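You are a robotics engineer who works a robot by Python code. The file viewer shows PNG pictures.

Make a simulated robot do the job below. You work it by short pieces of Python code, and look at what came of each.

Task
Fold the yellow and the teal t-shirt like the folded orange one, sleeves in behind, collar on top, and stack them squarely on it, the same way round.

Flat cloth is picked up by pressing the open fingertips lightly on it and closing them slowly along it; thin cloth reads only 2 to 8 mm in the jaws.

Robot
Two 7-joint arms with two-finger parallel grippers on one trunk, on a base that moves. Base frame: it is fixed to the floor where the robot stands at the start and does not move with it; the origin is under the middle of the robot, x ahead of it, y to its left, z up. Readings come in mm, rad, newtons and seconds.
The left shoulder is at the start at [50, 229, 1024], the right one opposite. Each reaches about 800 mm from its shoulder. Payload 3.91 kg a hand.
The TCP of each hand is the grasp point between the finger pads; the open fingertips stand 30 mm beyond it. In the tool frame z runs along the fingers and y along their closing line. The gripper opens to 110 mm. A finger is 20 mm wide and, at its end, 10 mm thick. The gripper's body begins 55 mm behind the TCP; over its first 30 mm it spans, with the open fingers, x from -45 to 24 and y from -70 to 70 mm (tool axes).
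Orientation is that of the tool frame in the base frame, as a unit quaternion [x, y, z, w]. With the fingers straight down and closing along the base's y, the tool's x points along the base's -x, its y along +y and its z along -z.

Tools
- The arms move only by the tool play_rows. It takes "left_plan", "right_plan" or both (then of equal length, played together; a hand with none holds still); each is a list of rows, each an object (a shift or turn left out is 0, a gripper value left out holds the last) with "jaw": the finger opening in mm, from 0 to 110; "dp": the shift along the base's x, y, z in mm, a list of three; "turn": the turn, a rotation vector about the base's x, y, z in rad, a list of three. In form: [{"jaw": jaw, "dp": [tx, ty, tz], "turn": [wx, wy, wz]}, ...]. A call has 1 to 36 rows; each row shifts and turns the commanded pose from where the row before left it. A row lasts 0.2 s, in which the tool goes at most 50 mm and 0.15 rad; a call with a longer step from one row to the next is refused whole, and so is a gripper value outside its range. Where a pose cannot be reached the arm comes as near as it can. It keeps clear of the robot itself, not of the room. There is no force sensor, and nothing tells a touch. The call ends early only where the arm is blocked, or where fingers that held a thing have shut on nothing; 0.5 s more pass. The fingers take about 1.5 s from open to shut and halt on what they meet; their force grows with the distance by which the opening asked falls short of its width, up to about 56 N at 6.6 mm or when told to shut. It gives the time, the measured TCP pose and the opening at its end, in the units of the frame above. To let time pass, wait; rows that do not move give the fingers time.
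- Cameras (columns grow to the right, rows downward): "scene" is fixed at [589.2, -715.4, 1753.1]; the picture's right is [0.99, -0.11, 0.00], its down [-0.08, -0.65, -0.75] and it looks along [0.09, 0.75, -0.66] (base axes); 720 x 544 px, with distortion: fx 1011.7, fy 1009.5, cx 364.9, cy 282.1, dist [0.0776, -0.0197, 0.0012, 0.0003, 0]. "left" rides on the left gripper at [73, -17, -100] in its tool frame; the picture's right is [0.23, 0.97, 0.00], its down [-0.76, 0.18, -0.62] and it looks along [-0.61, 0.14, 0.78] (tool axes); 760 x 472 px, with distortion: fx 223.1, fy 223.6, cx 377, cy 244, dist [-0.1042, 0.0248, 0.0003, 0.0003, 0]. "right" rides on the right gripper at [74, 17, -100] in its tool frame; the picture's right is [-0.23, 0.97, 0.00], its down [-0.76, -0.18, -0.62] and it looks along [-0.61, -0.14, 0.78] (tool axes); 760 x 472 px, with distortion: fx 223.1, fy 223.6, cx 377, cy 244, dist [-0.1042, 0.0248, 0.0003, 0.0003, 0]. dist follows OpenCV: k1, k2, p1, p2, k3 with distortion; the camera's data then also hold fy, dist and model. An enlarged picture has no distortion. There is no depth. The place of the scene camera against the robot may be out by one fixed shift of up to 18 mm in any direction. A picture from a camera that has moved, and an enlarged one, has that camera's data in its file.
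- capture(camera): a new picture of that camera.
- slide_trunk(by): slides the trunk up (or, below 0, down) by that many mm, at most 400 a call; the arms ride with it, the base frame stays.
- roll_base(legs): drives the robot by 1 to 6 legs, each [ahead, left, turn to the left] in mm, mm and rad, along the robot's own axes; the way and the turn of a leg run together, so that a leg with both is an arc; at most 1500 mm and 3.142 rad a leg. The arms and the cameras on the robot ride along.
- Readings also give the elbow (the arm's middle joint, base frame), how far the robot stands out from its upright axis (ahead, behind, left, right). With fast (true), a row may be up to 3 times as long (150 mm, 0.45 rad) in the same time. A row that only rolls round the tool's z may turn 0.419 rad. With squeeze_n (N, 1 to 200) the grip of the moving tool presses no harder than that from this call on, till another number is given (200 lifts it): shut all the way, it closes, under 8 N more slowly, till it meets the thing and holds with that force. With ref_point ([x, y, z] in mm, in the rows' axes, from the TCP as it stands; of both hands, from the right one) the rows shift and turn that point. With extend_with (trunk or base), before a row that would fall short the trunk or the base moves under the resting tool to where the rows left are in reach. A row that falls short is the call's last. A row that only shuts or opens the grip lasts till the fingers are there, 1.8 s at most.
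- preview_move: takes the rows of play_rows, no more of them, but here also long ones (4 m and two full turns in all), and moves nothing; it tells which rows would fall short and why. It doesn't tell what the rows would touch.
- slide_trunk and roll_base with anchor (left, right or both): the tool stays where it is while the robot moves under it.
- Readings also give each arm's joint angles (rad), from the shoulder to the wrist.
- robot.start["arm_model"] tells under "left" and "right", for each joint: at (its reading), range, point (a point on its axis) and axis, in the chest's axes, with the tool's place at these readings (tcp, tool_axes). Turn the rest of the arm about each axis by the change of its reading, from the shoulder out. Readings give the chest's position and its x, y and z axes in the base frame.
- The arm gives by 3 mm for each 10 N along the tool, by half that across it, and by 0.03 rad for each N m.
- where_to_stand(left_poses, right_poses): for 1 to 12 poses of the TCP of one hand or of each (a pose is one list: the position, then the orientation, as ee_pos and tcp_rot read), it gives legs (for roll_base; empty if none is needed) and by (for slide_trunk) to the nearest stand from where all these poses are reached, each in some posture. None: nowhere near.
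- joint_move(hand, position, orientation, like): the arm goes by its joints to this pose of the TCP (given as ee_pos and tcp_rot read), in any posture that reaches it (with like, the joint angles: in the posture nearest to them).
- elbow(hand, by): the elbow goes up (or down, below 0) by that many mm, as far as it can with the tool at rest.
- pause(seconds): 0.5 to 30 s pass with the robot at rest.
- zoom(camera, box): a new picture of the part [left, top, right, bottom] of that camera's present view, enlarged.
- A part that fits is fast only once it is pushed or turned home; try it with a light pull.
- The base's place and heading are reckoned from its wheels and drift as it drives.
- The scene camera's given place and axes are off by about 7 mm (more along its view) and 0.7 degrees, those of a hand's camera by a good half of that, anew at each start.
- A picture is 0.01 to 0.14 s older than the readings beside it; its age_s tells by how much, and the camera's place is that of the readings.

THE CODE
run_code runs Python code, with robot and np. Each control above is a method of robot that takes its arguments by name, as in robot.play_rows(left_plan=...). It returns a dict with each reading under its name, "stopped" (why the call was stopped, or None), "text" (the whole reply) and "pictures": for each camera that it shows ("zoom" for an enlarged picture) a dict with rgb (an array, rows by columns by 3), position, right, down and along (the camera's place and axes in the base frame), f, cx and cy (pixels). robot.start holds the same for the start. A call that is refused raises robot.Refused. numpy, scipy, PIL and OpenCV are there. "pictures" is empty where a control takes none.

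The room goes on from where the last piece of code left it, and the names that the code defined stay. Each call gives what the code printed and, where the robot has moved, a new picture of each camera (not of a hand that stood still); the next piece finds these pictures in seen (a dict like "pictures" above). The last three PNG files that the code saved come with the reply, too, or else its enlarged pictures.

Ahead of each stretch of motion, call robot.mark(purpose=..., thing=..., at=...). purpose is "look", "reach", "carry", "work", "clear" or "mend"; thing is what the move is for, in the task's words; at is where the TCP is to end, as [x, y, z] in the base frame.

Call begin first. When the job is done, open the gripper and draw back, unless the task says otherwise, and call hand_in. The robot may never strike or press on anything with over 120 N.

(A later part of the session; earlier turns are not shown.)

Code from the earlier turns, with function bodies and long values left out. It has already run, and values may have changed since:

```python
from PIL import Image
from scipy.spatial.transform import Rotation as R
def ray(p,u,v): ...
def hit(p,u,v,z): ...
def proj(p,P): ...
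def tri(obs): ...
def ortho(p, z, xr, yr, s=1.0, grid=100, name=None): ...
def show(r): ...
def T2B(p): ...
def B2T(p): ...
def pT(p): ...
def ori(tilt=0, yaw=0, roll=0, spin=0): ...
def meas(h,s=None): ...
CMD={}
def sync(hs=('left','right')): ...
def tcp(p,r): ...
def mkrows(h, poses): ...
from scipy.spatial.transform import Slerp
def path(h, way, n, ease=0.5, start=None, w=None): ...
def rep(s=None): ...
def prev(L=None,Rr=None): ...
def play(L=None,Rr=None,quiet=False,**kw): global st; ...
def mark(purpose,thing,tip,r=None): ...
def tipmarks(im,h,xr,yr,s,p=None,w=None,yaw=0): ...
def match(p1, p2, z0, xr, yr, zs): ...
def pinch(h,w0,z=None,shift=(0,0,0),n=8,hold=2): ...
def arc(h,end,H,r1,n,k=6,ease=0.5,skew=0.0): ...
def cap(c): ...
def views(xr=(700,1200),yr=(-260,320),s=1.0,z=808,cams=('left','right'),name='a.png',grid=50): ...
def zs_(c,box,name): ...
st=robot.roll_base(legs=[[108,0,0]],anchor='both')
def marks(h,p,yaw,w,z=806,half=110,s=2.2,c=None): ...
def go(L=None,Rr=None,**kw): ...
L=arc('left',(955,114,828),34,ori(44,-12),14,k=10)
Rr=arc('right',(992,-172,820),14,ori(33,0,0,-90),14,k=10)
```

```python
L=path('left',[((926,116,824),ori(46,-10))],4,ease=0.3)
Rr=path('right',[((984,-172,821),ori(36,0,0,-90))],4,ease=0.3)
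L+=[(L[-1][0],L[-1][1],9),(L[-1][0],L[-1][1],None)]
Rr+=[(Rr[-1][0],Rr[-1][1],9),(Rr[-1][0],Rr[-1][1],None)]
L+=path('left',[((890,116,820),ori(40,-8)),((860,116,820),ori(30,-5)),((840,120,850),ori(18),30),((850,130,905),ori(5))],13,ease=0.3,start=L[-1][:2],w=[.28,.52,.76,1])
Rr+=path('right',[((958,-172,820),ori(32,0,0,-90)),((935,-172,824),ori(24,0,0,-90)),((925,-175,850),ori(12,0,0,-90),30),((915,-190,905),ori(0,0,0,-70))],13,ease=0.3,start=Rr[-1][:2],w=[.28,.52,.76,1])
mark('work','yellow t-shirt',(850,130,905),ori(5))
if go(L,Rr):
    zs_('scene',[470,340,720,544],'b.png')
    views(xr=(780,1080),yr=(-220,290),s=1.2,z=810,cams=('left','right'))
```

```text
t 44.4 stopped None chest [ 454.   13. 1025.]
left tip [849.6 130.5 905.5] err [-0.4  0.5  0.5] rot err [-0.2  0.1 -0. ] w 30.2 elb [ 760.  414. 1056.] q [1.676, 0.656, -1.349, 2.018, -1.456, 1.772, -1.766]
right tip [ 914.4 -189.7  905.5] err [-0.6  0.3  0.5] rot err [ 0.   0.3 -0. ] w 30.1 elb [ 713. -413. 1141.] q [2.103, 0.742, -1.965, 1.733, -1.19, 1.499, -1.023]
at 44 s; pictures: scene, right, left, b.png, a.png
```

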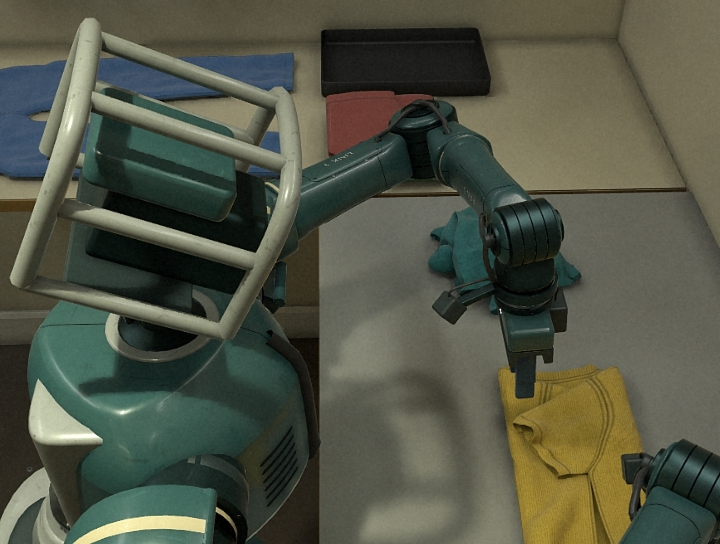

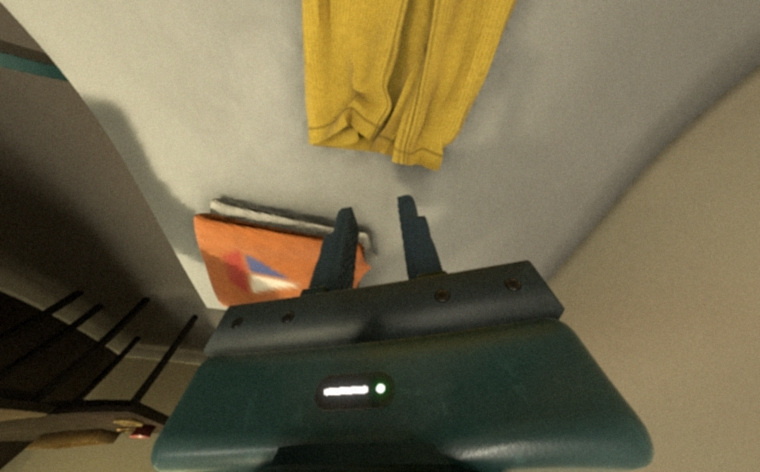

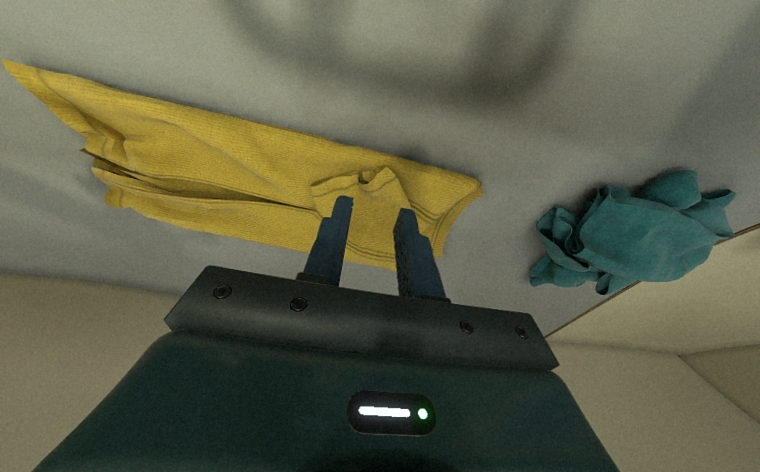

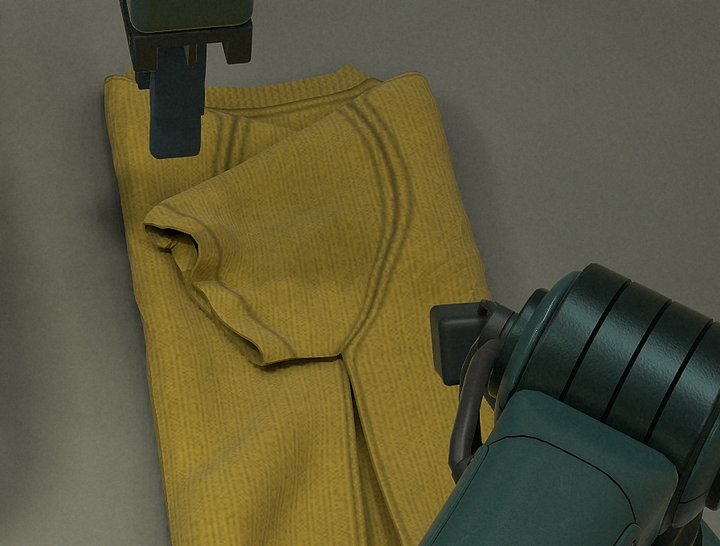

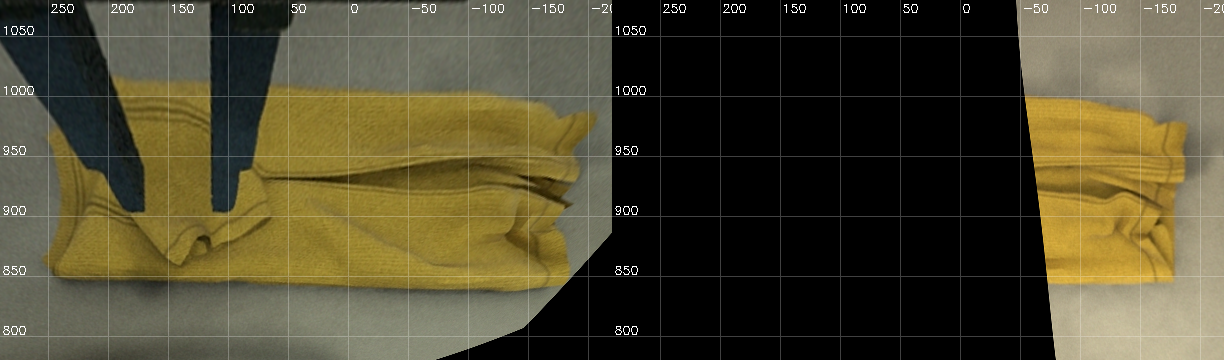

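```python
AM=robot.start['arm_model']
def fk(h,q):
    m=AM[h];Rm=np.eye(3);t=np.zeros(3);ax=[];pt=[]
    for i in range(7):
        a=np.array(m['axis'][i]);a=a/np.linalg.norm(a);p=np.array(m['point'][i])
        ax.append(Rm@a);pt.append(Rm@p+t)
        Q=R.from_rotvec(a*(q[i]-m['at'][i])).as_matrix()
        t=t+Rm@(p-Q@p);Rm=Rm@Q
    return Rm@np.array(m['tcp'])+t,R.from_matrix(Rm@np.array(m['tool_axes']).T),np.array(ax),np.array(pt)
def ik(h,q,tip,rot,base,it=60,qn=None):
    # base: (u,v,heading in table frame,chest z)
    Bq=R.from_euler('z',base[2]);P=Bq.inv().apply(np.array(tip,float)-rot.apply([0,0,30])-np.array([base[0],base[1],base[3]]));Rg=Bq.inv()*rot
    q=np.array(q,float);lo,hi=np.array(AM[h]['range']).T
    for _ in range(it):
        p,r,ax,pt=fk(h,q)
        e=np.r_[(P-p)/300,(Rg*r.inv()).as_rotvec()]
        J=np.vstack([np.cross(ax,p-pt).T/300,ax.T])
        Ji=J.T@np.linalg.inv(J@J.T+2e-3*np.eye(6))
        dq=Ji@e
        if qn is not None and _<it-15: dq+=(np.eye(7)-Ji@J)@((np.array(qn)-q)*np.array([1,1,1,0,0,0,0])*0.1)
        q=np.clip(q+np.clip(dq,-.3,.3),lo,hi)
    p,r,ax,pt=fk(h,q)
    return q,round(float(np.linalg.norm(P-p)),1),round(float((Rg*r.inv()).magnitude()),3),(Bq.apply(pt[3])+np.array([base[0],base[1],base[3]])).round()
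QN={'left':[2.1,0.55,-2.15,0,0,0,0],'right':[2.1,0.55,-2.15,0,0,0,0]}
def sim(h,seq,q=None):
    q=np.array(st[h+'_joint angles']) if q is None else q;p0,r0=CMD[h];b0=np.array(seq[0][2],float)
    for tip,rot,b in seq:
        sl=Slerp([0,1],R.concatenate([r0,rot]))
        for t in np.linspace(0.2,1,5):
            q,e1,e2,el=ik(h,q,p0+(np.array(tip)-p0)*t,sl(t),b0+(np.array(b)-b0)*t,it=30,qn=QN[h])
        p0,r0,b0=np.array(tip,float),rot,np.array(b,float)
        print(h,np.round(tip),q.round(2),e1,e2,el)
B0=(454,13,0,1024);B1=(464,-190,0,1024);B2=(370,-340,0,1024)
sim('left',[((900,180,900),ori(0,0,0,90),B0),((1000,215,805),ori(0,0,-7,179),B0),((1000,26,955),ori(0,0,10,179),B0),((1000,26,955),ori(0,0,10,179),B1),((1000,-137,828),ori(0,0,30,179),B1),((1000,5,805),ori(0,0,-12,179),B1),((930,-150,1100),ori(0,40,0,179),B1),((900,-300,1080),ori(0,83,0,179),B2),((720,-280,840),ori(0,83,-30,179),B2)])
sim('right',[((858,219,805),ori(5,0,-7),B0),((858,26,955),ori(5,0,10),B0),((858,26,955),ori(5,0,10),B1),((858,-137,828),ori(5,0,30),B1),((858,5,805),ori(5,0,-12),B1),((820,-240,1100),ori(5,40,0),B1),((885,-440,1080),ori(5,83,0),B2),((705,-420,840),ori(5,83,-30),B2)])
p=pT(cap('right'))
for uv in [(194,317),(150,299),(112,297),(80,293)]: print(hit(p,*uv,0).round())
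```

```text
left [900 180 900] [ 2.22  0.64 -2.11  1.79 -1.09  1.36 -0.61] 0.0 0.0 [ 717.  412. 1173.]
left [1000  215  805] [ 1.97  0.56 -2.24  1.38 -1.02  1.15  0.57] 0.0 0.0 [ 758.  394. 1118.]
left [1000   26  955] [ 2.06 -0.11 -2.04  0.81 -0.99  1.69  0.77] 0.0 0.0 [ 779.  191. 1159.]
left [1000   26  955] [ 2.17  0.46 -2.09  1.3  -1.14  1.63  0.66] 0.0 0.0 [ 755.  162. 1176.]
left [1000 -137  828] [ 1.82 -0.15 -2.11  0.92 -1.31  1.72  0.93] 0.0 0.0 [ 811.  -25. 1090.]
left [1000    5  805] [ 1.95  0.63 -2.19  1.43 -1.01  1.12  0.56] 0.0 0.0 [ 760.  208. 1109.]
left [ 930 -150 1100] [ 2.39  0.14 -1.94  1.07 -0.76  1.78  1.55] 0.0 0.0 [ 732.   63. 1244.]
left [ 900 -300 1080] [ 2.25 -0.01 -2.02  0.72 -0.8   1.82  2.1 ] 0.0 0.0 [ 666. -133. 1212.]
left [ 720 -280  840] [ 1.12  0.41 -1.17  2.45 -2.28  2.01  3.  ] 10.8 0.1 [686.  -4. 904.]
right [858 219 805] [ 1.75 -0.4  -1.82  0.9  -1.34  1.51 -1.75] 64.0 0.12 [ 778.  -77. 1069.]
right [858  26 955] [ 2.27  0.31 -1.9   1.76 -0.97  1.2  -1.86] 0.0 0.0 [ 739. -293. 1212.]
right [858  26 955] [ 2.21 -0.34 -1.85  1.1  -0.84  1.27 -1.84] 0.0 0.0 [ 746. -297. 1191.]
right [ 858 -137  828] [ 2.04  0.35 -2.11  1.97 -1.26  0.56 -1.74] 0.0 0.0 [ 783. -510. 1150.]
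right [858   5 805] [ 1.74 -0.4  -1.82  0.9  -1.37  1.6  -1.72] 72.8 0.14 [ 789. -280. 1066.]
right [ 820 -240 1100] [ 2.5   0.41 -1.75  1.63 -0.75  1.65 -2.63] 0.0 0.0 [ 691. -523. 1257.]
right [ 885 -440 1080] [ 1.9   0.26 -1.15  1.01 -1.45  2.01 -3.  ] 17.4 0.718 [ 705. -631. 1131.]
right [ 705 -420  840] [ 2.14  0.41 -2.    2.51 -1.9   1.29 -2.42] 0.0 0.0 [ 670. -675. 1175.]
[ -528. -1957.     0.]
[ -828. -1750.     0.]
[-1169. -1775.     0.]
[-1400. -1750.     0.]
at 44 s; pictures: none, as the robot has not moved
```

```python
B0=(460,100,0,1024);Ba=(460,0,0,1024);B1=(460,-170,0,1024)
for B2 in [(340,-350,0,1024),(380,-400,0,1100)]:
  print('---',B2)
  sim('left',[((997,221,805),ori(5,0,-7),B0),((997,76,940),ori(5,0,0),B0),((997,-24,940),ori(5,0,0),Ba),((997,-24,940),ori(5,0,0),B1),((997,-137,828),ori(5,0,30),B1),((997,5,805),ori(5,0,-12),B1),((960,-100,1080),ori(5,20,-20),B1),((880,-290,1080),ori(5,83,-30),B2),((720,-280,840),ori(5,83,-30),B2)])
  sim('right',[((862,234,805),ori(15,0,-7),B0),((862,76,940),ori(15,0,0),B0),((862,-24,940),ori(15,0,0),Ba),((862,-24,940),ori(15,0,0),B1),((862,-137,828),ori(15,0,30),B1),((862,5,805),ori(15,0,-12),B1),((830,-150,1080),ori(15,20,-20),B1),((865,-425,1080),ori(15,83,-30),B2),((705,-420,840),ori(15,83,-30),B2)])
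```

```text
--- (340, -350, 0, 1024)
left [997 221 805] [ 1.96  0.46 -2.16  1.49 -1.15  1.06 -2.29] 0.0 0.0 [ 779.  451. 1121.]
left [997  76 940] [ 2.09 -0.02 -2.01  1.04 -0.97  1.44 -2.22] 0.0 0.0 [ 783.  305. 1170.]
left [997 -24 940] [ 2.09 -0.02 -2.01  1.04 -0.97  1.44 -2.22] 0.0 0.0 [ 783.  205. 1171.]
left [997 -24 940] [ 2.17  0.44 -2.08  1.39 -1.06  1.41 -2.35] 0.0 0.0 [ 753.  175. 1178.]
left [ 997 -137  828] [ 1.84 -0.19 -2.11  0.95 -1.35  1.68 -2.11] 0.0 0.0 [ 803.  -16. 1093.]
left [997   5 805] [ 1.97  0.63 -2.19  1.53 -1.1   1.03 -2.46] 0.0 0.0 [ 755.  228. 1113.]
left [ 960 -100 1080] [ 2.39  0.45 -1.96  1.39 -0.82  1.36 -1.96] 0.0 0.0 [ 712.  177. 1229.]
left [ 880 -290 1080] [ 2.41  0.3  -1.95  1.45 -1.24  1.35 -0.66] 0.0 0.0 [ 597.  -47. 1243.]
left [ 720 -280  840] [ 2.14  0.38 -2.04  2.35 -1.87  1.24  0.29] 0.0 0.0 [ 643.  -22. 1175.]
right [862 234 805] [ 1.95 -0.3  -1.95  1.42 -1.37  1.3  -1.48] 0.0 0.0 [ 782.  -18. 1125.]
right [862  76 940] [ 2.28  0.33 -1.89  1.92 -1.21  1.29 -1.66] 0.0 0.0 [ 741. -211. 1215.]
right [862 -24 940] [ 2.29  0.33 -1.9   1.92 -1.2   1.28 -1.67] 0.0 0.0 [ 739. -310. 1217.]
right [862 -24 940] [ 2.23 -0.21 -1.83  1.39 -1.12  1.33 -1.65] 0.0 0.0 [ 750. -315. 1203.]
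right [ 862 -137  828] [ 2.05  0.43 -2.12  2.1  -1.68  0.56 -1.47] 0.0 0.0 [ 771. -512. 1148.]
right [862   5 805] [ 1.81 -0.4  -1.86  1.13 -1.47  1.52 -1.56] 35.0 0.07 [ 782. -260. 1083.]
right [ 830 -150 1080] [ 2.49  0.04 -1.7   1.55 -1.04  1.74 -2.05] 0.0 0.0 [ 699. -393. 1270.]
right [ 865 -425 1080] [ 2.11  0.53 -1.5   1.63 -1.51  1.49 -3.  ] 0.2 0.374 [ 628. -718. 1167.]
right [ 705 -420  840] [ 2.14  0.52 -2.09  2.48 -2.06  1.11 -2.42] 0.0 0.0 [ 629. -718. 1166.]
--- (380, -400, 0, 1100)
left [997 221 805] [ 1.96  0.46 -2.16  1.49 -1.15  1.06 -2.29] 0.0 0.0 [ 779.  451. 1121.]
left [997  76 940] [ 2.09 -0.02 -2.01  1.04 -0.97  1.44 -2.22] 0.0 0.0 [ 783.  305. 1170.]
left [997 -24 940] [ 2.09 -0.02 -2.01  1.04 -0.97  1.44 -2.22] 0.0 0.0 [ 783.  205. 1171.]
left [997 -24 940] [ 2.17  0.44 -2.08  1.39 -1.06  1.41 -2.35] 0.0 0.0 [ 753.  175. 1178.]
left [ 997 -137  828] [ 1.84 -0.19 -2.11  0.95 -1.35  1.68 -2.11] 0.0 0.0 [ 803.  -16. 1093.]
left [997   5 805] [ 1.97  0.63 -2.19  1.53 -1.1   1.03 -2.46] 0.0 0.0 [ 755.  228. 1113.]
left [ 960 -100 1080] [ 2.39  0.45 -1.96  1.39 -0.82  1.36 -1.96] 0.0 0.0 [ 712.  177. 1229.]
left [ 880 -290 1080] [ 2.38  0.53 -1.99  1.85 -1.41  1.26 -0.47] 0.0 0.0 [ 626.  -30. 1295.]
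left [ 720 -280  840] [ 1.95  0.46 -2.25  2.51 -2.27  1.3   0.5 ] 5.8 0.015 [ 699.  -48. 1194.]
right [862 234 805] [ 1.95 -0.3  -1.95  1.42 -1.37  1.3  -1.48] 0.0 0.0 [ 782.  -18. 1125.]
right [862  76 940] [ 2.28  0.33 -1.89  1.92 -1.21  1.29 -1.66] 0.0 0.0 [ 741. -211. 1215.]
right [862 -24 940] [ 2.29  0.33 -1.9   1.92 -1.2   1.28 -1.67] 0.0 0.0 [ 739. -310. 1217.]
right [862 -24 940] [ 2.23 -0.21 -1.83  1.39 -1.12  1.33 -1.65] 0.0 0.0 [ 750. -315. 1203.]
right [ 862 -137  828] [ 2.05  0.43 -2.12  2.1  -1.68  0.56 -1.47] 0.0 0.0 [ 771. -512. 1148.]
right [862   5 805] [ 1.81 -0.4  -1.86  1.13 -1.47  1.52 -1.56] 35.0 0.07 [ 782. -260. 1083.]
right [ 830 -150 1080] [ 2.49  0.04 -1.7   1.55 -1.04  1.74 -2.05] 0.0 0.0 [ 699. -393. 1270.]
right [ 865 -425 1080] [ 2.26  0.45 -1.81  1.86 -1.48  1.2  -3.  ] 0.1 0.088 [ 656. -746. 1278.]
right [ 705 -420  840] [ 1.9   0.18 -2.14  2.44 -2.32  1.27 -2.05] 0.0 0.0 [ 725. -667. 1189.]
at 44 s; pictures: none, as the robot has not moved
```

```python
mark('reach','yellow t-shirt',(997,221,850),ori(10,0,-7))
st=robot.roll_base(legs=[[5,88,0]]);sync();rep()
L=path('left',[((960,225,895),ori(8,0,-4),44),((997,221,848),ori(10,0,-7))],14,ease=0.6)
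Rr=path('right',[((880,60,915),ori(10,0,-3,-35),44),((862,200,885),ori(19,0,-6,-5)),((862,234,848),ori(21,0,-7))],14,ease=0.6)
if go(L,Rr):
    Image.fromarray(np.hstack([marks('left',(997,221,0),0,44,808),marks('right',(862,234,0),0,44,812)])).save('a.png')
```

```text
t 45.9 stopped None chest [ 459.  100. 1025.]
left tip [855.1 217.5 905.1] err [0. 0. 0.] rot err [0. 0. 0.] w 30.2 elb [ 766.  502. 1056.] q [1.674, 0.656, -1.351, 2.019, -1.459, 1.77, -1.765]
right tip [ 920.4 -102.9  905.5] err [0. 0. 0.] rot err [0. 0. 0.] w 30.1 elb [ 720. -325. 1141.] q [2.103, 0.742, -1.965, 1.733, -1.192, 1.497, -1.019]
t 49.2 stopped None chest [ 459.  100. 1024.]
left tip [997.2 221.1 848.2] err [0.2 0.1 0.2] rot err [ 0.4  0.1 -0.1] w 44.2 elb [ 780.  483. 1019.] q [1.538, 0.585, -1.4, 1.574, -1.677, 1.531, -2.169]
right tip [861.8 234.1 847.1] err [-0.2  0.1 -0.9] rot err [-0.2 -0.2  0.3] w 44.1 elb [ 777.  -26. 1142.] q [2.002, -0.279, -1.859, 1.48, -1.459, 1.393, -1.417]
at 49 s; pictures: scene, right, left, a.png
```

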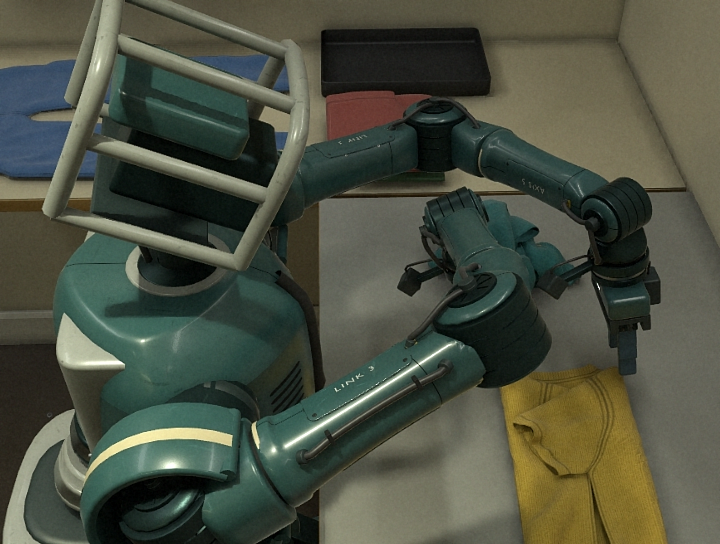

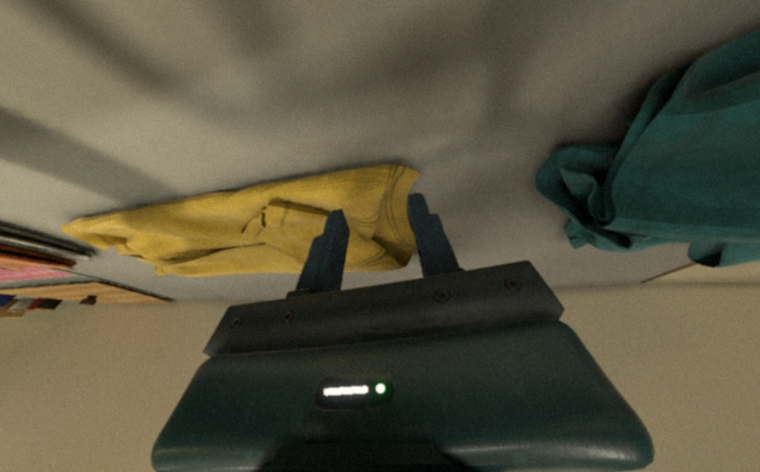

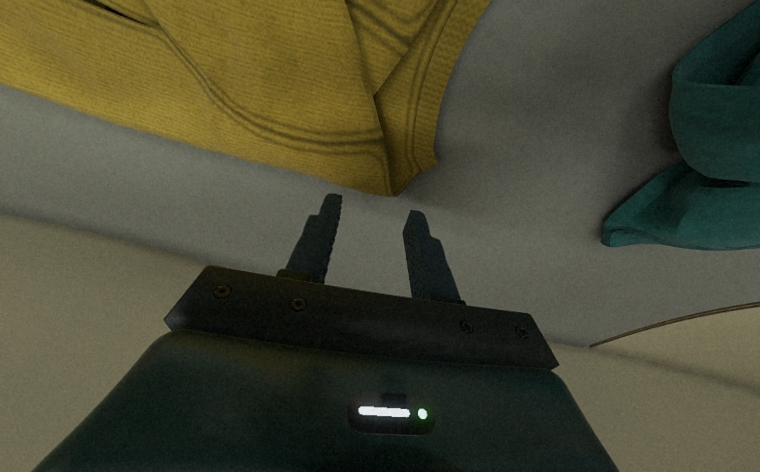

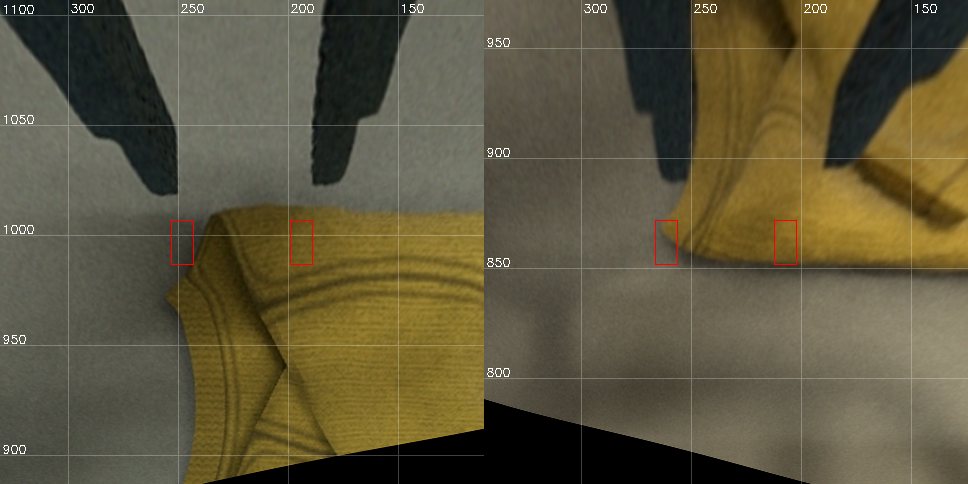

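```python
L=path('left',[((996,222,802),ori(10,0,-7))],5,ease=1)
Rr=path('right',[((867,243,807),ori(21,0,-7))],5,ease=1)
mark('reach','yellow t-shirt',(996,222,802),ori(10,0,-7))
if go(L,Rr):
    zs_('left',[290,130,470,250],'b.png');zs_('right',[290,140,470,260],'c.png')
```

```text
t 50.6 stopped None chest [ 458.  100. 1025.]
left tip [996.2 222.2 805.3] err [0.2 0.2 3.3] rot err [-0.1 -0.1  0. ] w 44.2 elb [777. 487. 998.] q [1.461, 0.6, -1.431, 1.588, -1.737, 1.449, -2.169]
right tip [866.1 243.2 810.9] err [-0.9  0.2  3.9] rot err [ 0.2 -0.3  0.2] w 43.8 elb [ 780.  -12. 1119.] q [1.93, -0.326, -1.92, 1.433, -1.51, 1.342, -1.398]
at 51 s; pictures: scene, right, left, b.png, c.png
```

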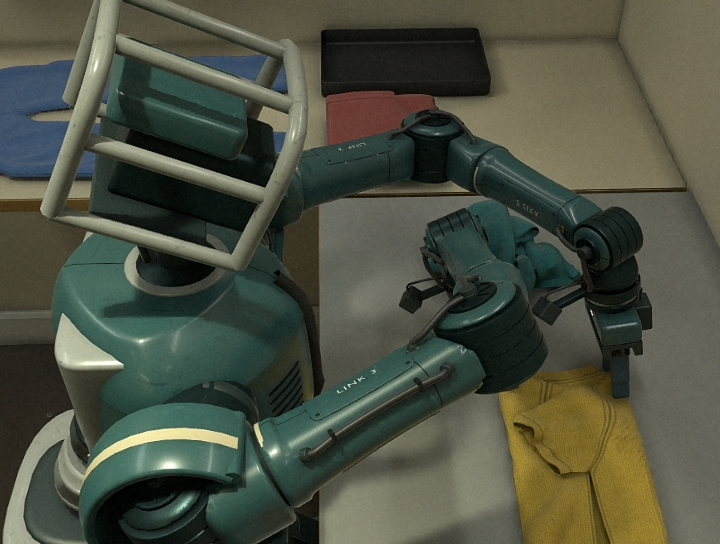

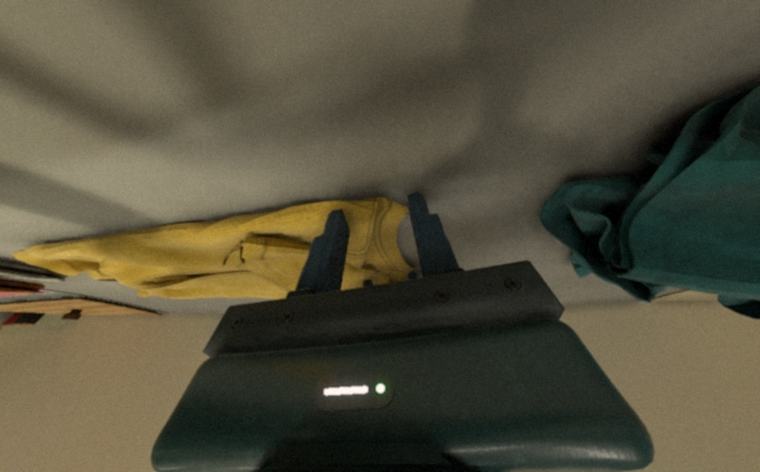

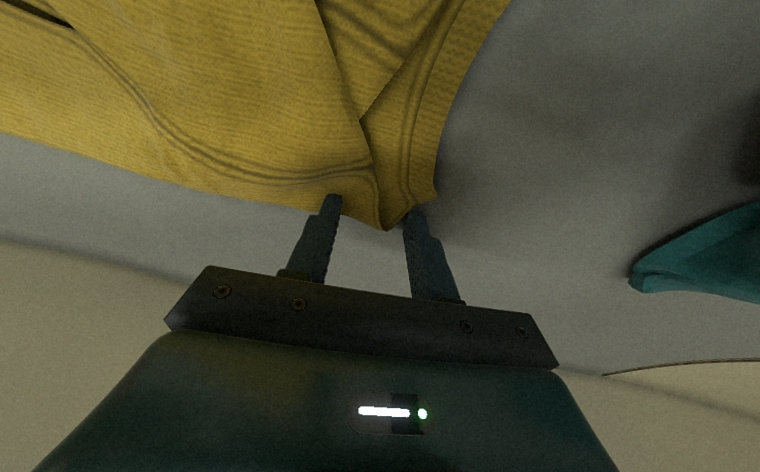

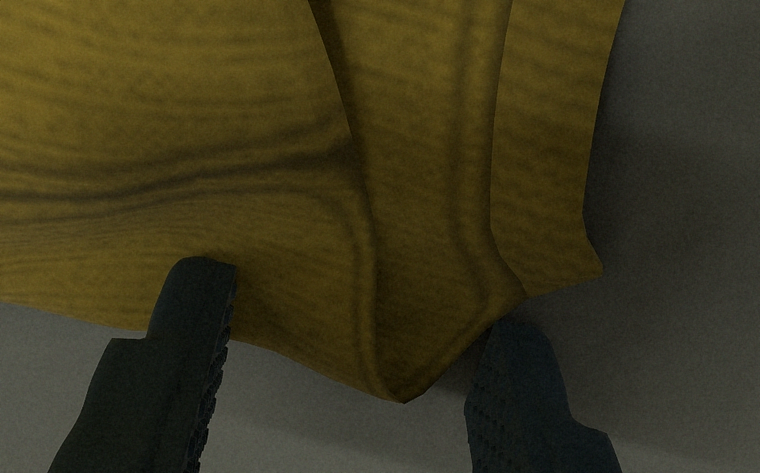

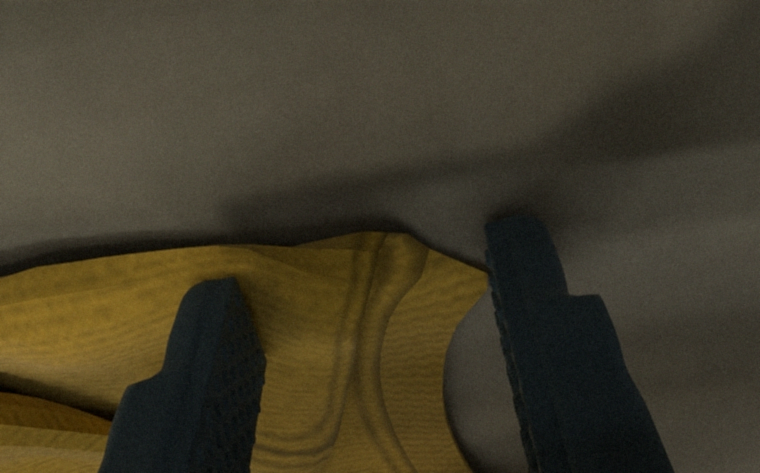

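```python
mark('work','yellow t-shirt',(996,205,802),ori(10,0,-7))
if go(pinch('left',44,802.5,(0,-17,0),n=7),pinch('right',44,808,(0,-17,0),n=7)):
    zs_('left',[290,130,470,250],'b.png');zs_('right',[290,140,470,260],'c.png');zs_('scene',[470,340,720,544],'a.png')
```

```text
t 52.5 stopped None chest [ 458.  101. 1024.]
left tip [996.1 205.9 804.8] err [0.1 0.9 2.3] rot err [-0.2 -0.1  0.1] w 6.6 elb [782. 476. 997.] q [1.463, 0.559, -1.435, 1.574, -1.744, 1.45, -2.138]
right tip [866.7 226.8 810. ] err [-0.3  0.8  2. ] rot err [ 0.2 -0.3  0.1] w 5.0 elb [ 784.  -27. 1124.] q [1.943, -0.276, -1.929, 1.504, -1.522, 1.33, -1.374]
at 53 s; pictures: scene, right, left, b.png, c.png, a.png
```

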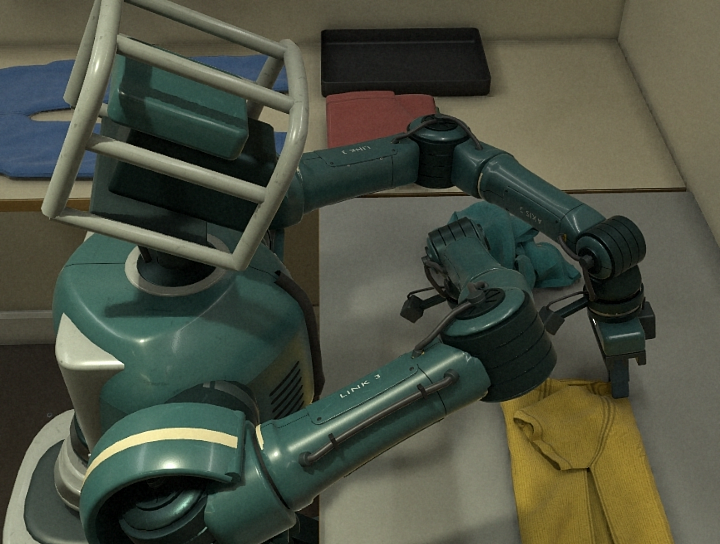

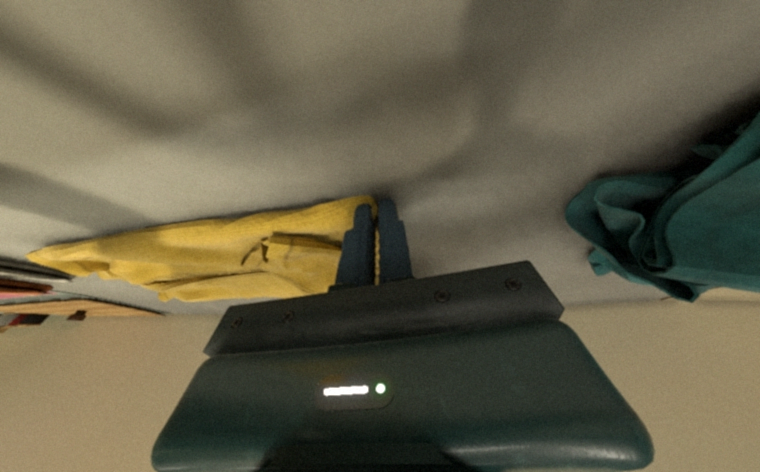

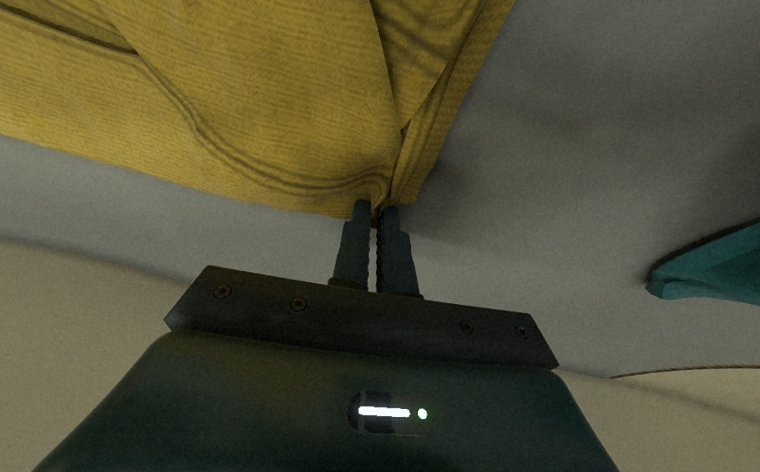

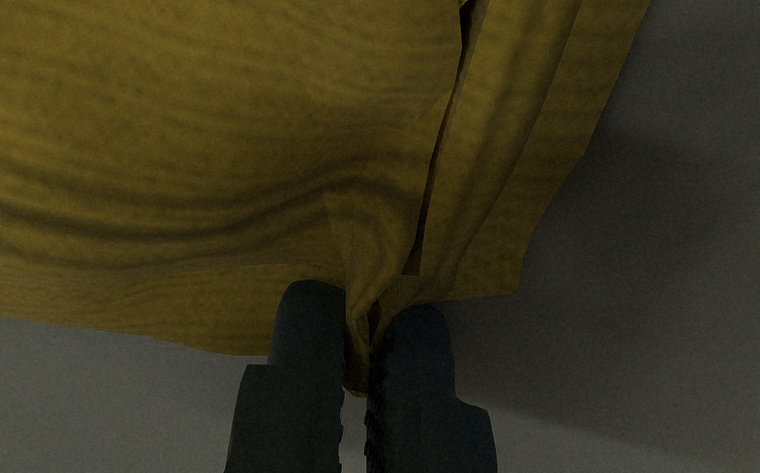

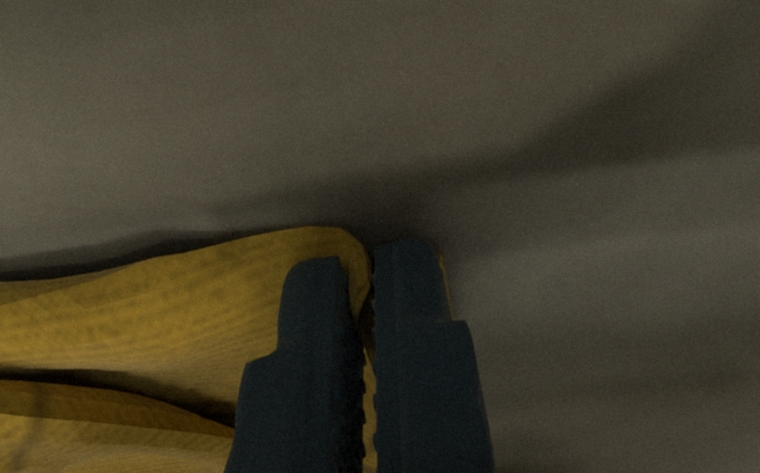

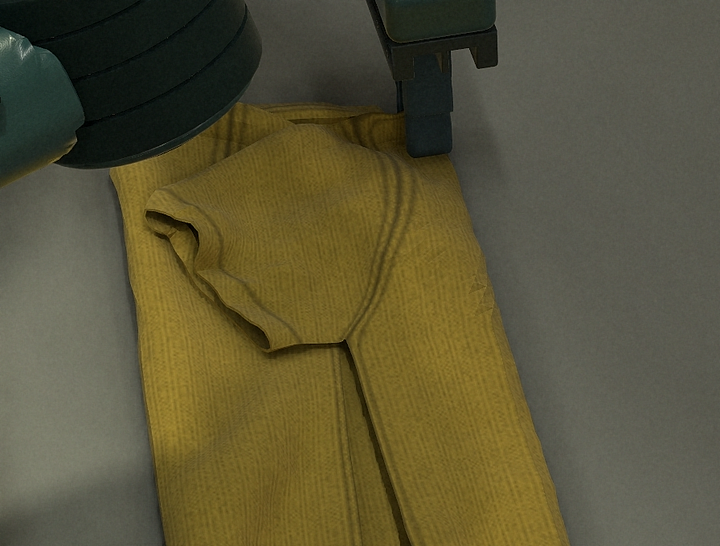

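```python
L=path('left',[((996,185,832),ori(10,0,-6)),((996,110,902),ori(11,0,-2)),((996,32,952),ori(12,0,4))],11,ease=0.7)
Rr=path('right',[((867,205,838),ori(21,0,-6)),((866,122,914),ori(21,0,-2)),((865,38,972),ori(22,0,4))],11,ease=0.7)
mark('work','yellow t-shirt',(996,32,952),ori(12,0,4))
if go(L,Rr):
    zs_('scene',[440,280,720,544],'a.png')
```

```text
t 55.3 stopped None chest [ 459.  101. 1025.]
left tip [996.1  32.8 951.6] err [ 0.1  0.8 -0.4] rot err [-0.1 -0.1 -0.1] w 6.2 elb [ 806.  273. 1097.] q [1.799, -0.117, -1.424, 0.976, -1.67, 1.763, -2.058]
right tip [865.2  38.3 971.6] err [ 0.2  0.3 -0.4] rot err [-0.1  0.1  0.1] w 4.8 elb [ 728. -272. 1190.] q [2.227, 0.543, -1.735, 2.061, -1.367, 1.374, -1.66]
at 55 s; pictures: scene, right, left, a.png
```

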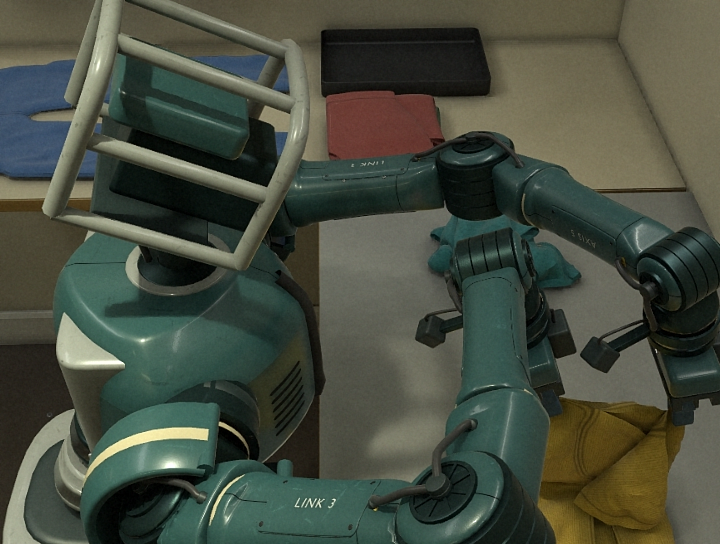

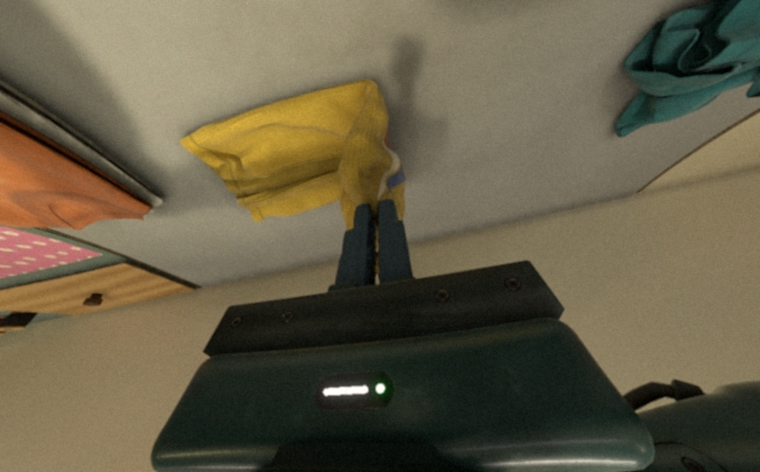

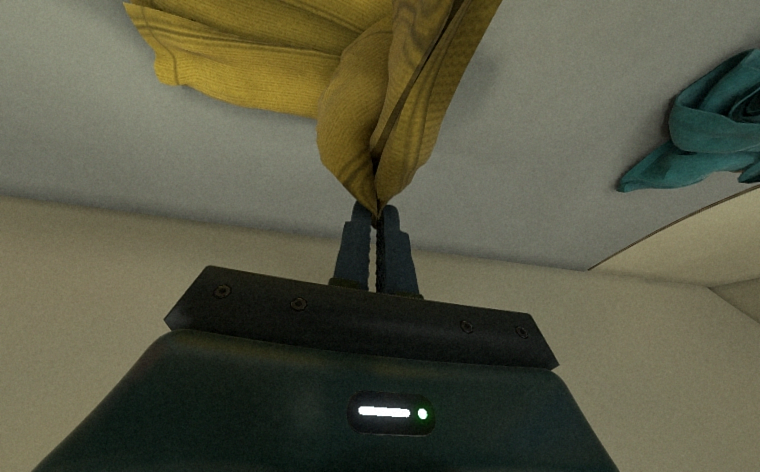

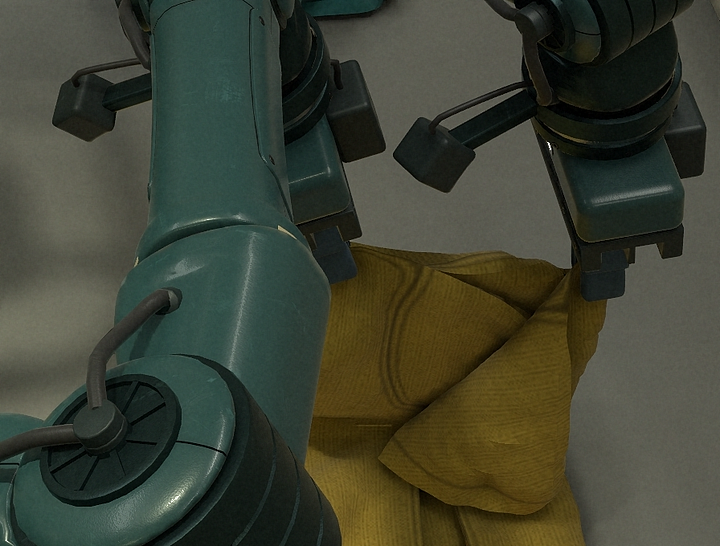

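```python
mark('work','yellow t-shirt',(996,-135,835),ori(12,0,25))
st=robot.roll_base(legs=[[0,-205,0]],anchor='both');rep();sync()
Rr=path('right',[((863,-30,935),ori(22,0,14)),((860,-95,878),ori(22,0,22)),((858,-138,840),ori(22,0,27))],11,ease=0.7)
L=path('left',[((995,-30,920),ori(12,0,14)),((993,-90,868),ori(12,0,22)),((991,-130,834),ori(12,0,27))],11,ease=0.7)
if go(L,Rr):
    views(xr=(780,1080),yr=(-230,120),s=1.3,z=820,cams=('left','right','scene'))
```

```text
t 59.9 stopped None chest [ 459. -102. 1024.]
left tip [996.1  34.5 952. ] err [ 0.1  2.5 -0. ] rot err [-0.  -0.3 -0.2] w 6.2 elb [ 785.  257. 1082.] q [1.763, 0.499, -1.396, 1.494, -1.642, 1.789, -2.159]
right tip [864.7  40.6 972.2] err [-0.3  2.6  0.2] rot err [-0.2 -0.1  0. ] w 4.8 elb [ 757. -273. 1200.] q [2.19, -0.127, -1.682, 1.494, -1.328, 1.382, -1.553]
t 62.6 stopped None chest [ 458. -101. 1025.]
left tip [ 990.4 -130.1  834.6] err [-0.6 -0.1  0.6] rot err [-0.3 -0.1 -0.4] w 4.1 elb [ 803.   33. 1057.] q [1.693, -0.243, -1.787, 0.909, -1.707, 1.792, -1.99]
right tip [ 857.8 -137.7  840.1] err [-0.2  0.3  0.1] rot err [ 0.2 -0.1 -0. ] w 4.8 elb [ 739. -526. 1097.] q [1.901, 0.735, -1.936, 2.278, -1.885, 0.822, -1.545]
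at 63 s; pictures: scene, right, left, a.png
```

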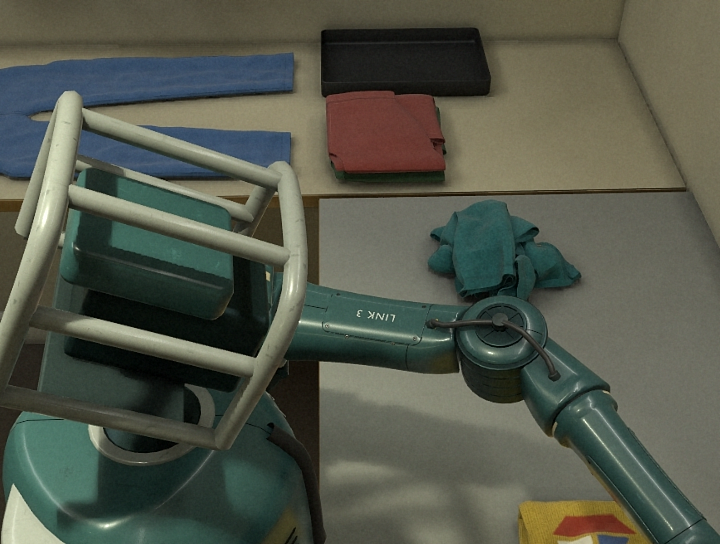

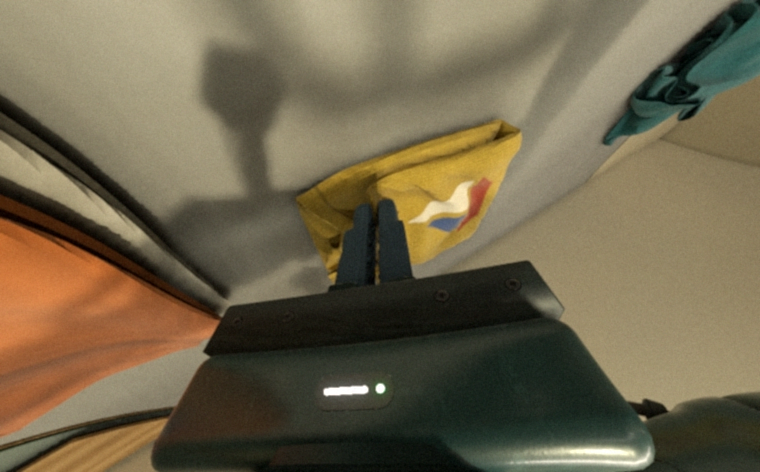

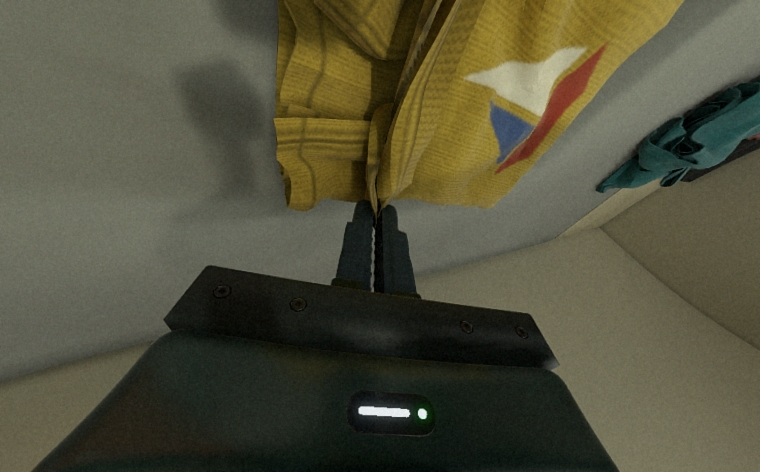

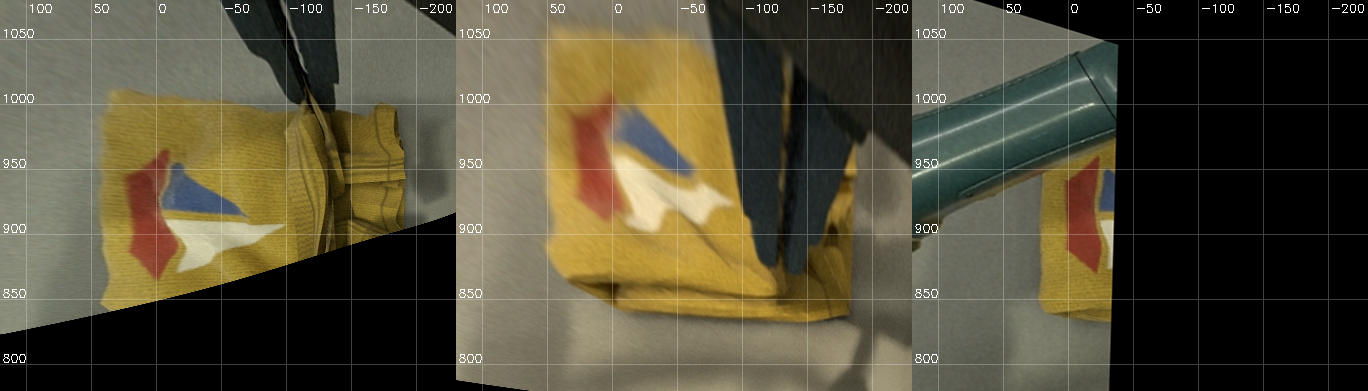

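```python
L=path('left',[((991,-140,829),ori(12,0,29))],2,ease=0)
Rr=path('right',[((856,-148,834),ori(22,0,30))],2,ease=0)
L+=[(L[-1][0],L[-1][1],15),(L[-1][0],L[-1][1],None)]
Rr+=[(Rr[-1][0],Rr[-1][1],15),(Rr[-1][0],Rr[-1][1],None)]
L+=path('left',[((991,-168,828),ori(13,0,24)),((991,-196,830),ori(15,0,14)),((990,-205,860),ori(15,0,6),44),((985,-150,915),ori(12,0,0))],13,ease=0.3,start=L[-1][:2],w=[.26,.5,.72,1])
Rr+=path('right',[((855,-176,833),ori(23,0,25)),((853,-204,835),ori(25,0,15)),((852,-212,865),ori(25,0,6),44),((848,-155,920),ori(22,0,0))],13,ease=0.3,start=Rr[-1][:2],w=[.26,.5,.72,1])
mark('clear','yellow t-shirt',(985,-150,915),ori(12))
if go(L,Rr):
    views(xr=(780,1080),yr=(-260,100),s=1.5,z=822,cams=('left','right'))
    zs_('right',[300,60,580,260],'b.png')
```

```text
t 66.8 stopped None chest [ 458. -102. 1024.]
left tip [ 984.4 -150.4  915.2] err [-0.6 -0.4  0.2] rot err [-0.1 -0.2  0.1] w 44.1 elb [ 813.  121. 1091.] q [1.784, 0.047, -1.527, 1.23, -1.587, 1.611, -1.953]
right tip [ 847.3 -154.5  920.1] err [-0.7  0.5  0.1] rot err [ 0.  -0.1  0. ] w 43.8 elb [ 743. -448. 1190.] q [2.197, 0.443, -1.819, 2.143, -1.463, 1.333, -1.484]
at 67 s; pictures: scene, right, left, a.png, b.png
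```

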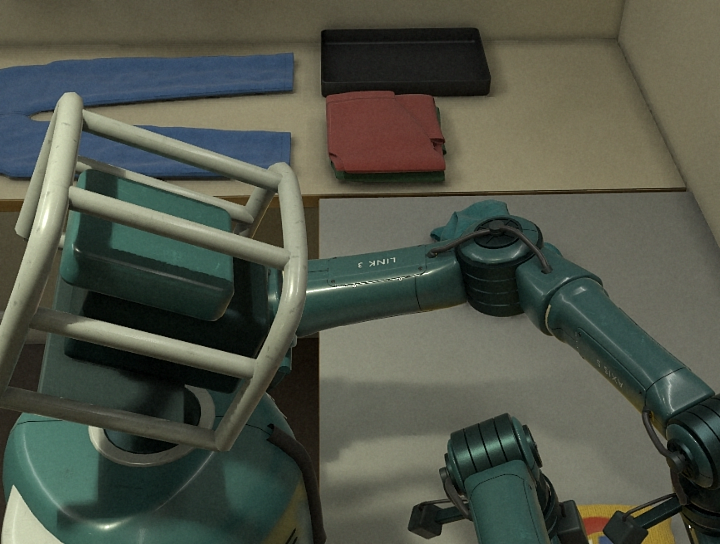

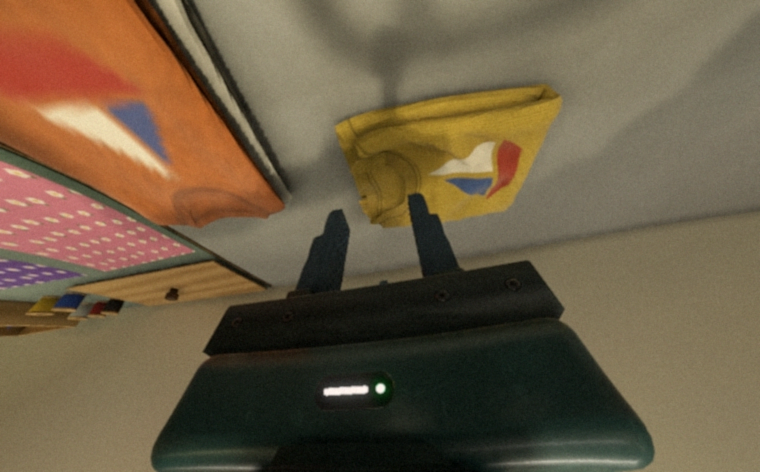

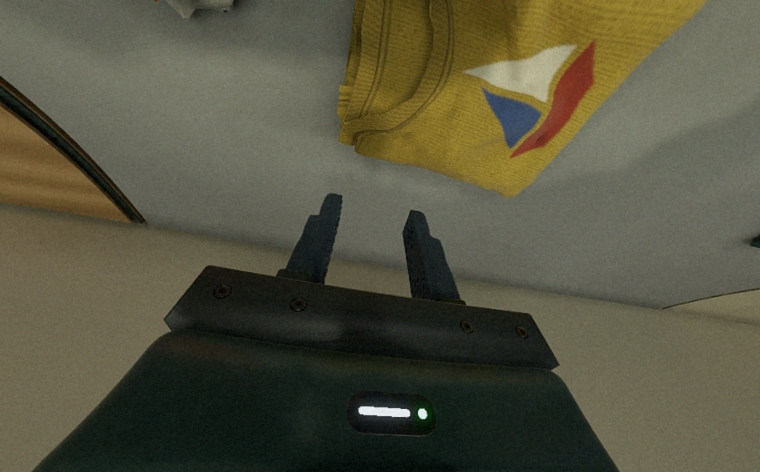

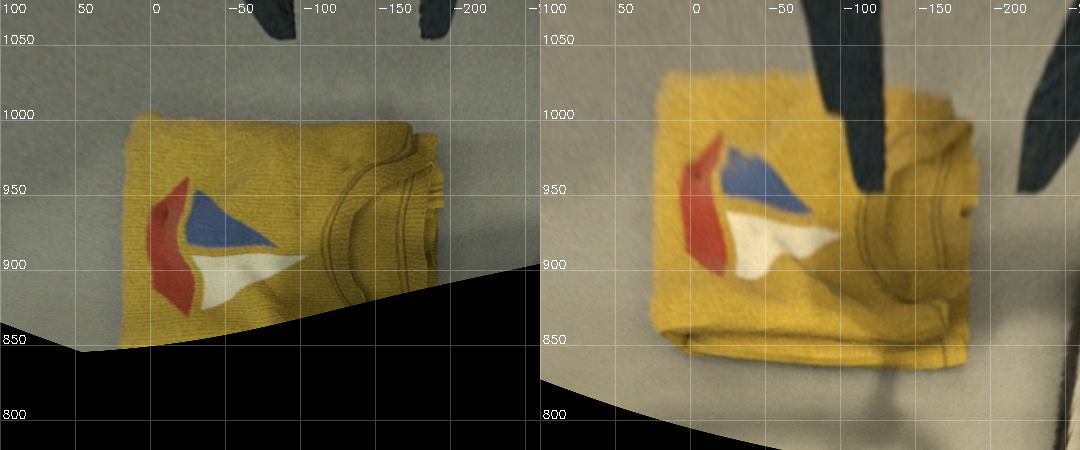

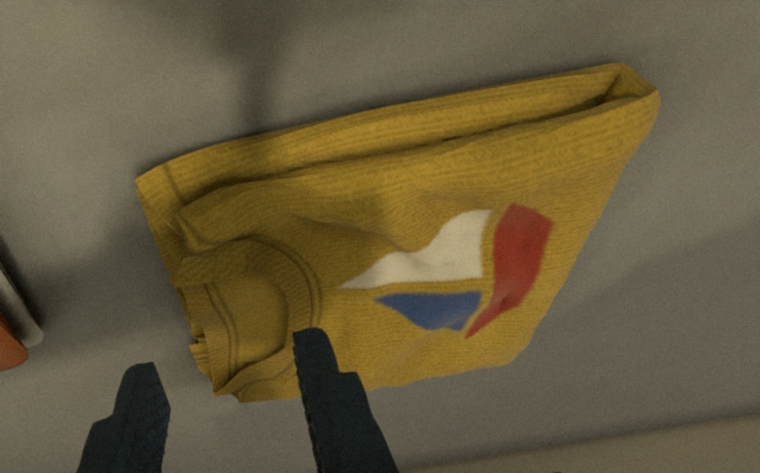

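```python
pl,pr=pT(cap('left')),pT(cap('right'))
print(tri([(pl,464,71),(pr,429,174)]),tri([(pl,595,40),(pr,503,154)]),tri([(pl,510,157),(pr,472,200)]))
L=path('left',[((988,-60,905),ori(8,0,-8),50),((988,2,858),ori(6,0,-17))],8,ease=0.7)
Rr=path('right',[((858,-60,910),ori(22,0,-8),50),((866,4,862),ori(23,0,-17))],8,ease=0.7)
mark('reach','yellow t-shirt',(988,2,858),ori(6,0,-17))
if go(L,Rr):
    Image.fromarray(np.hstack([marks('left',(988,2,0),0,50,818),marks('right',(866,4,0),0,50,822)])).save('a.png')
```

```text
(array([ 907.78696065, -105.59162027,  836.92984757]), [2.2557810345507043, 2.2557810345507625]) (array([872.34914737, -48.28291199, 864.19648468]), [4.271677559002886, 4.271677559002862]) (array([947.30845176, -53.60587254, 856.26647288]), [4.388654418211299, 4.388654418211365])
t 68.9 stopped None chest [ 459. -102. 1024.]
left tip [987.7   2.3 857.7] err [-0.3  0.3 -0.3] rot err [-0.1 -0.3  0.1] w 50.1 elb [ 772.  293. 1024.] q [1.56, 0.632, -1.419, 1.562, -1.489, 1.412, -2.225]
right tip [865.7   4.1 861.4] err [-0.3  0.1 -0.6] rot err [-0.1 -0.1 -0.1] w 49.8 elb [ 764. -214. 1154.] q [2.065, -0.328, -1.902, 1.431, -1.386, 1.522, -1.433]
at 69 s; pictures: scene, right, left, a.png
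```

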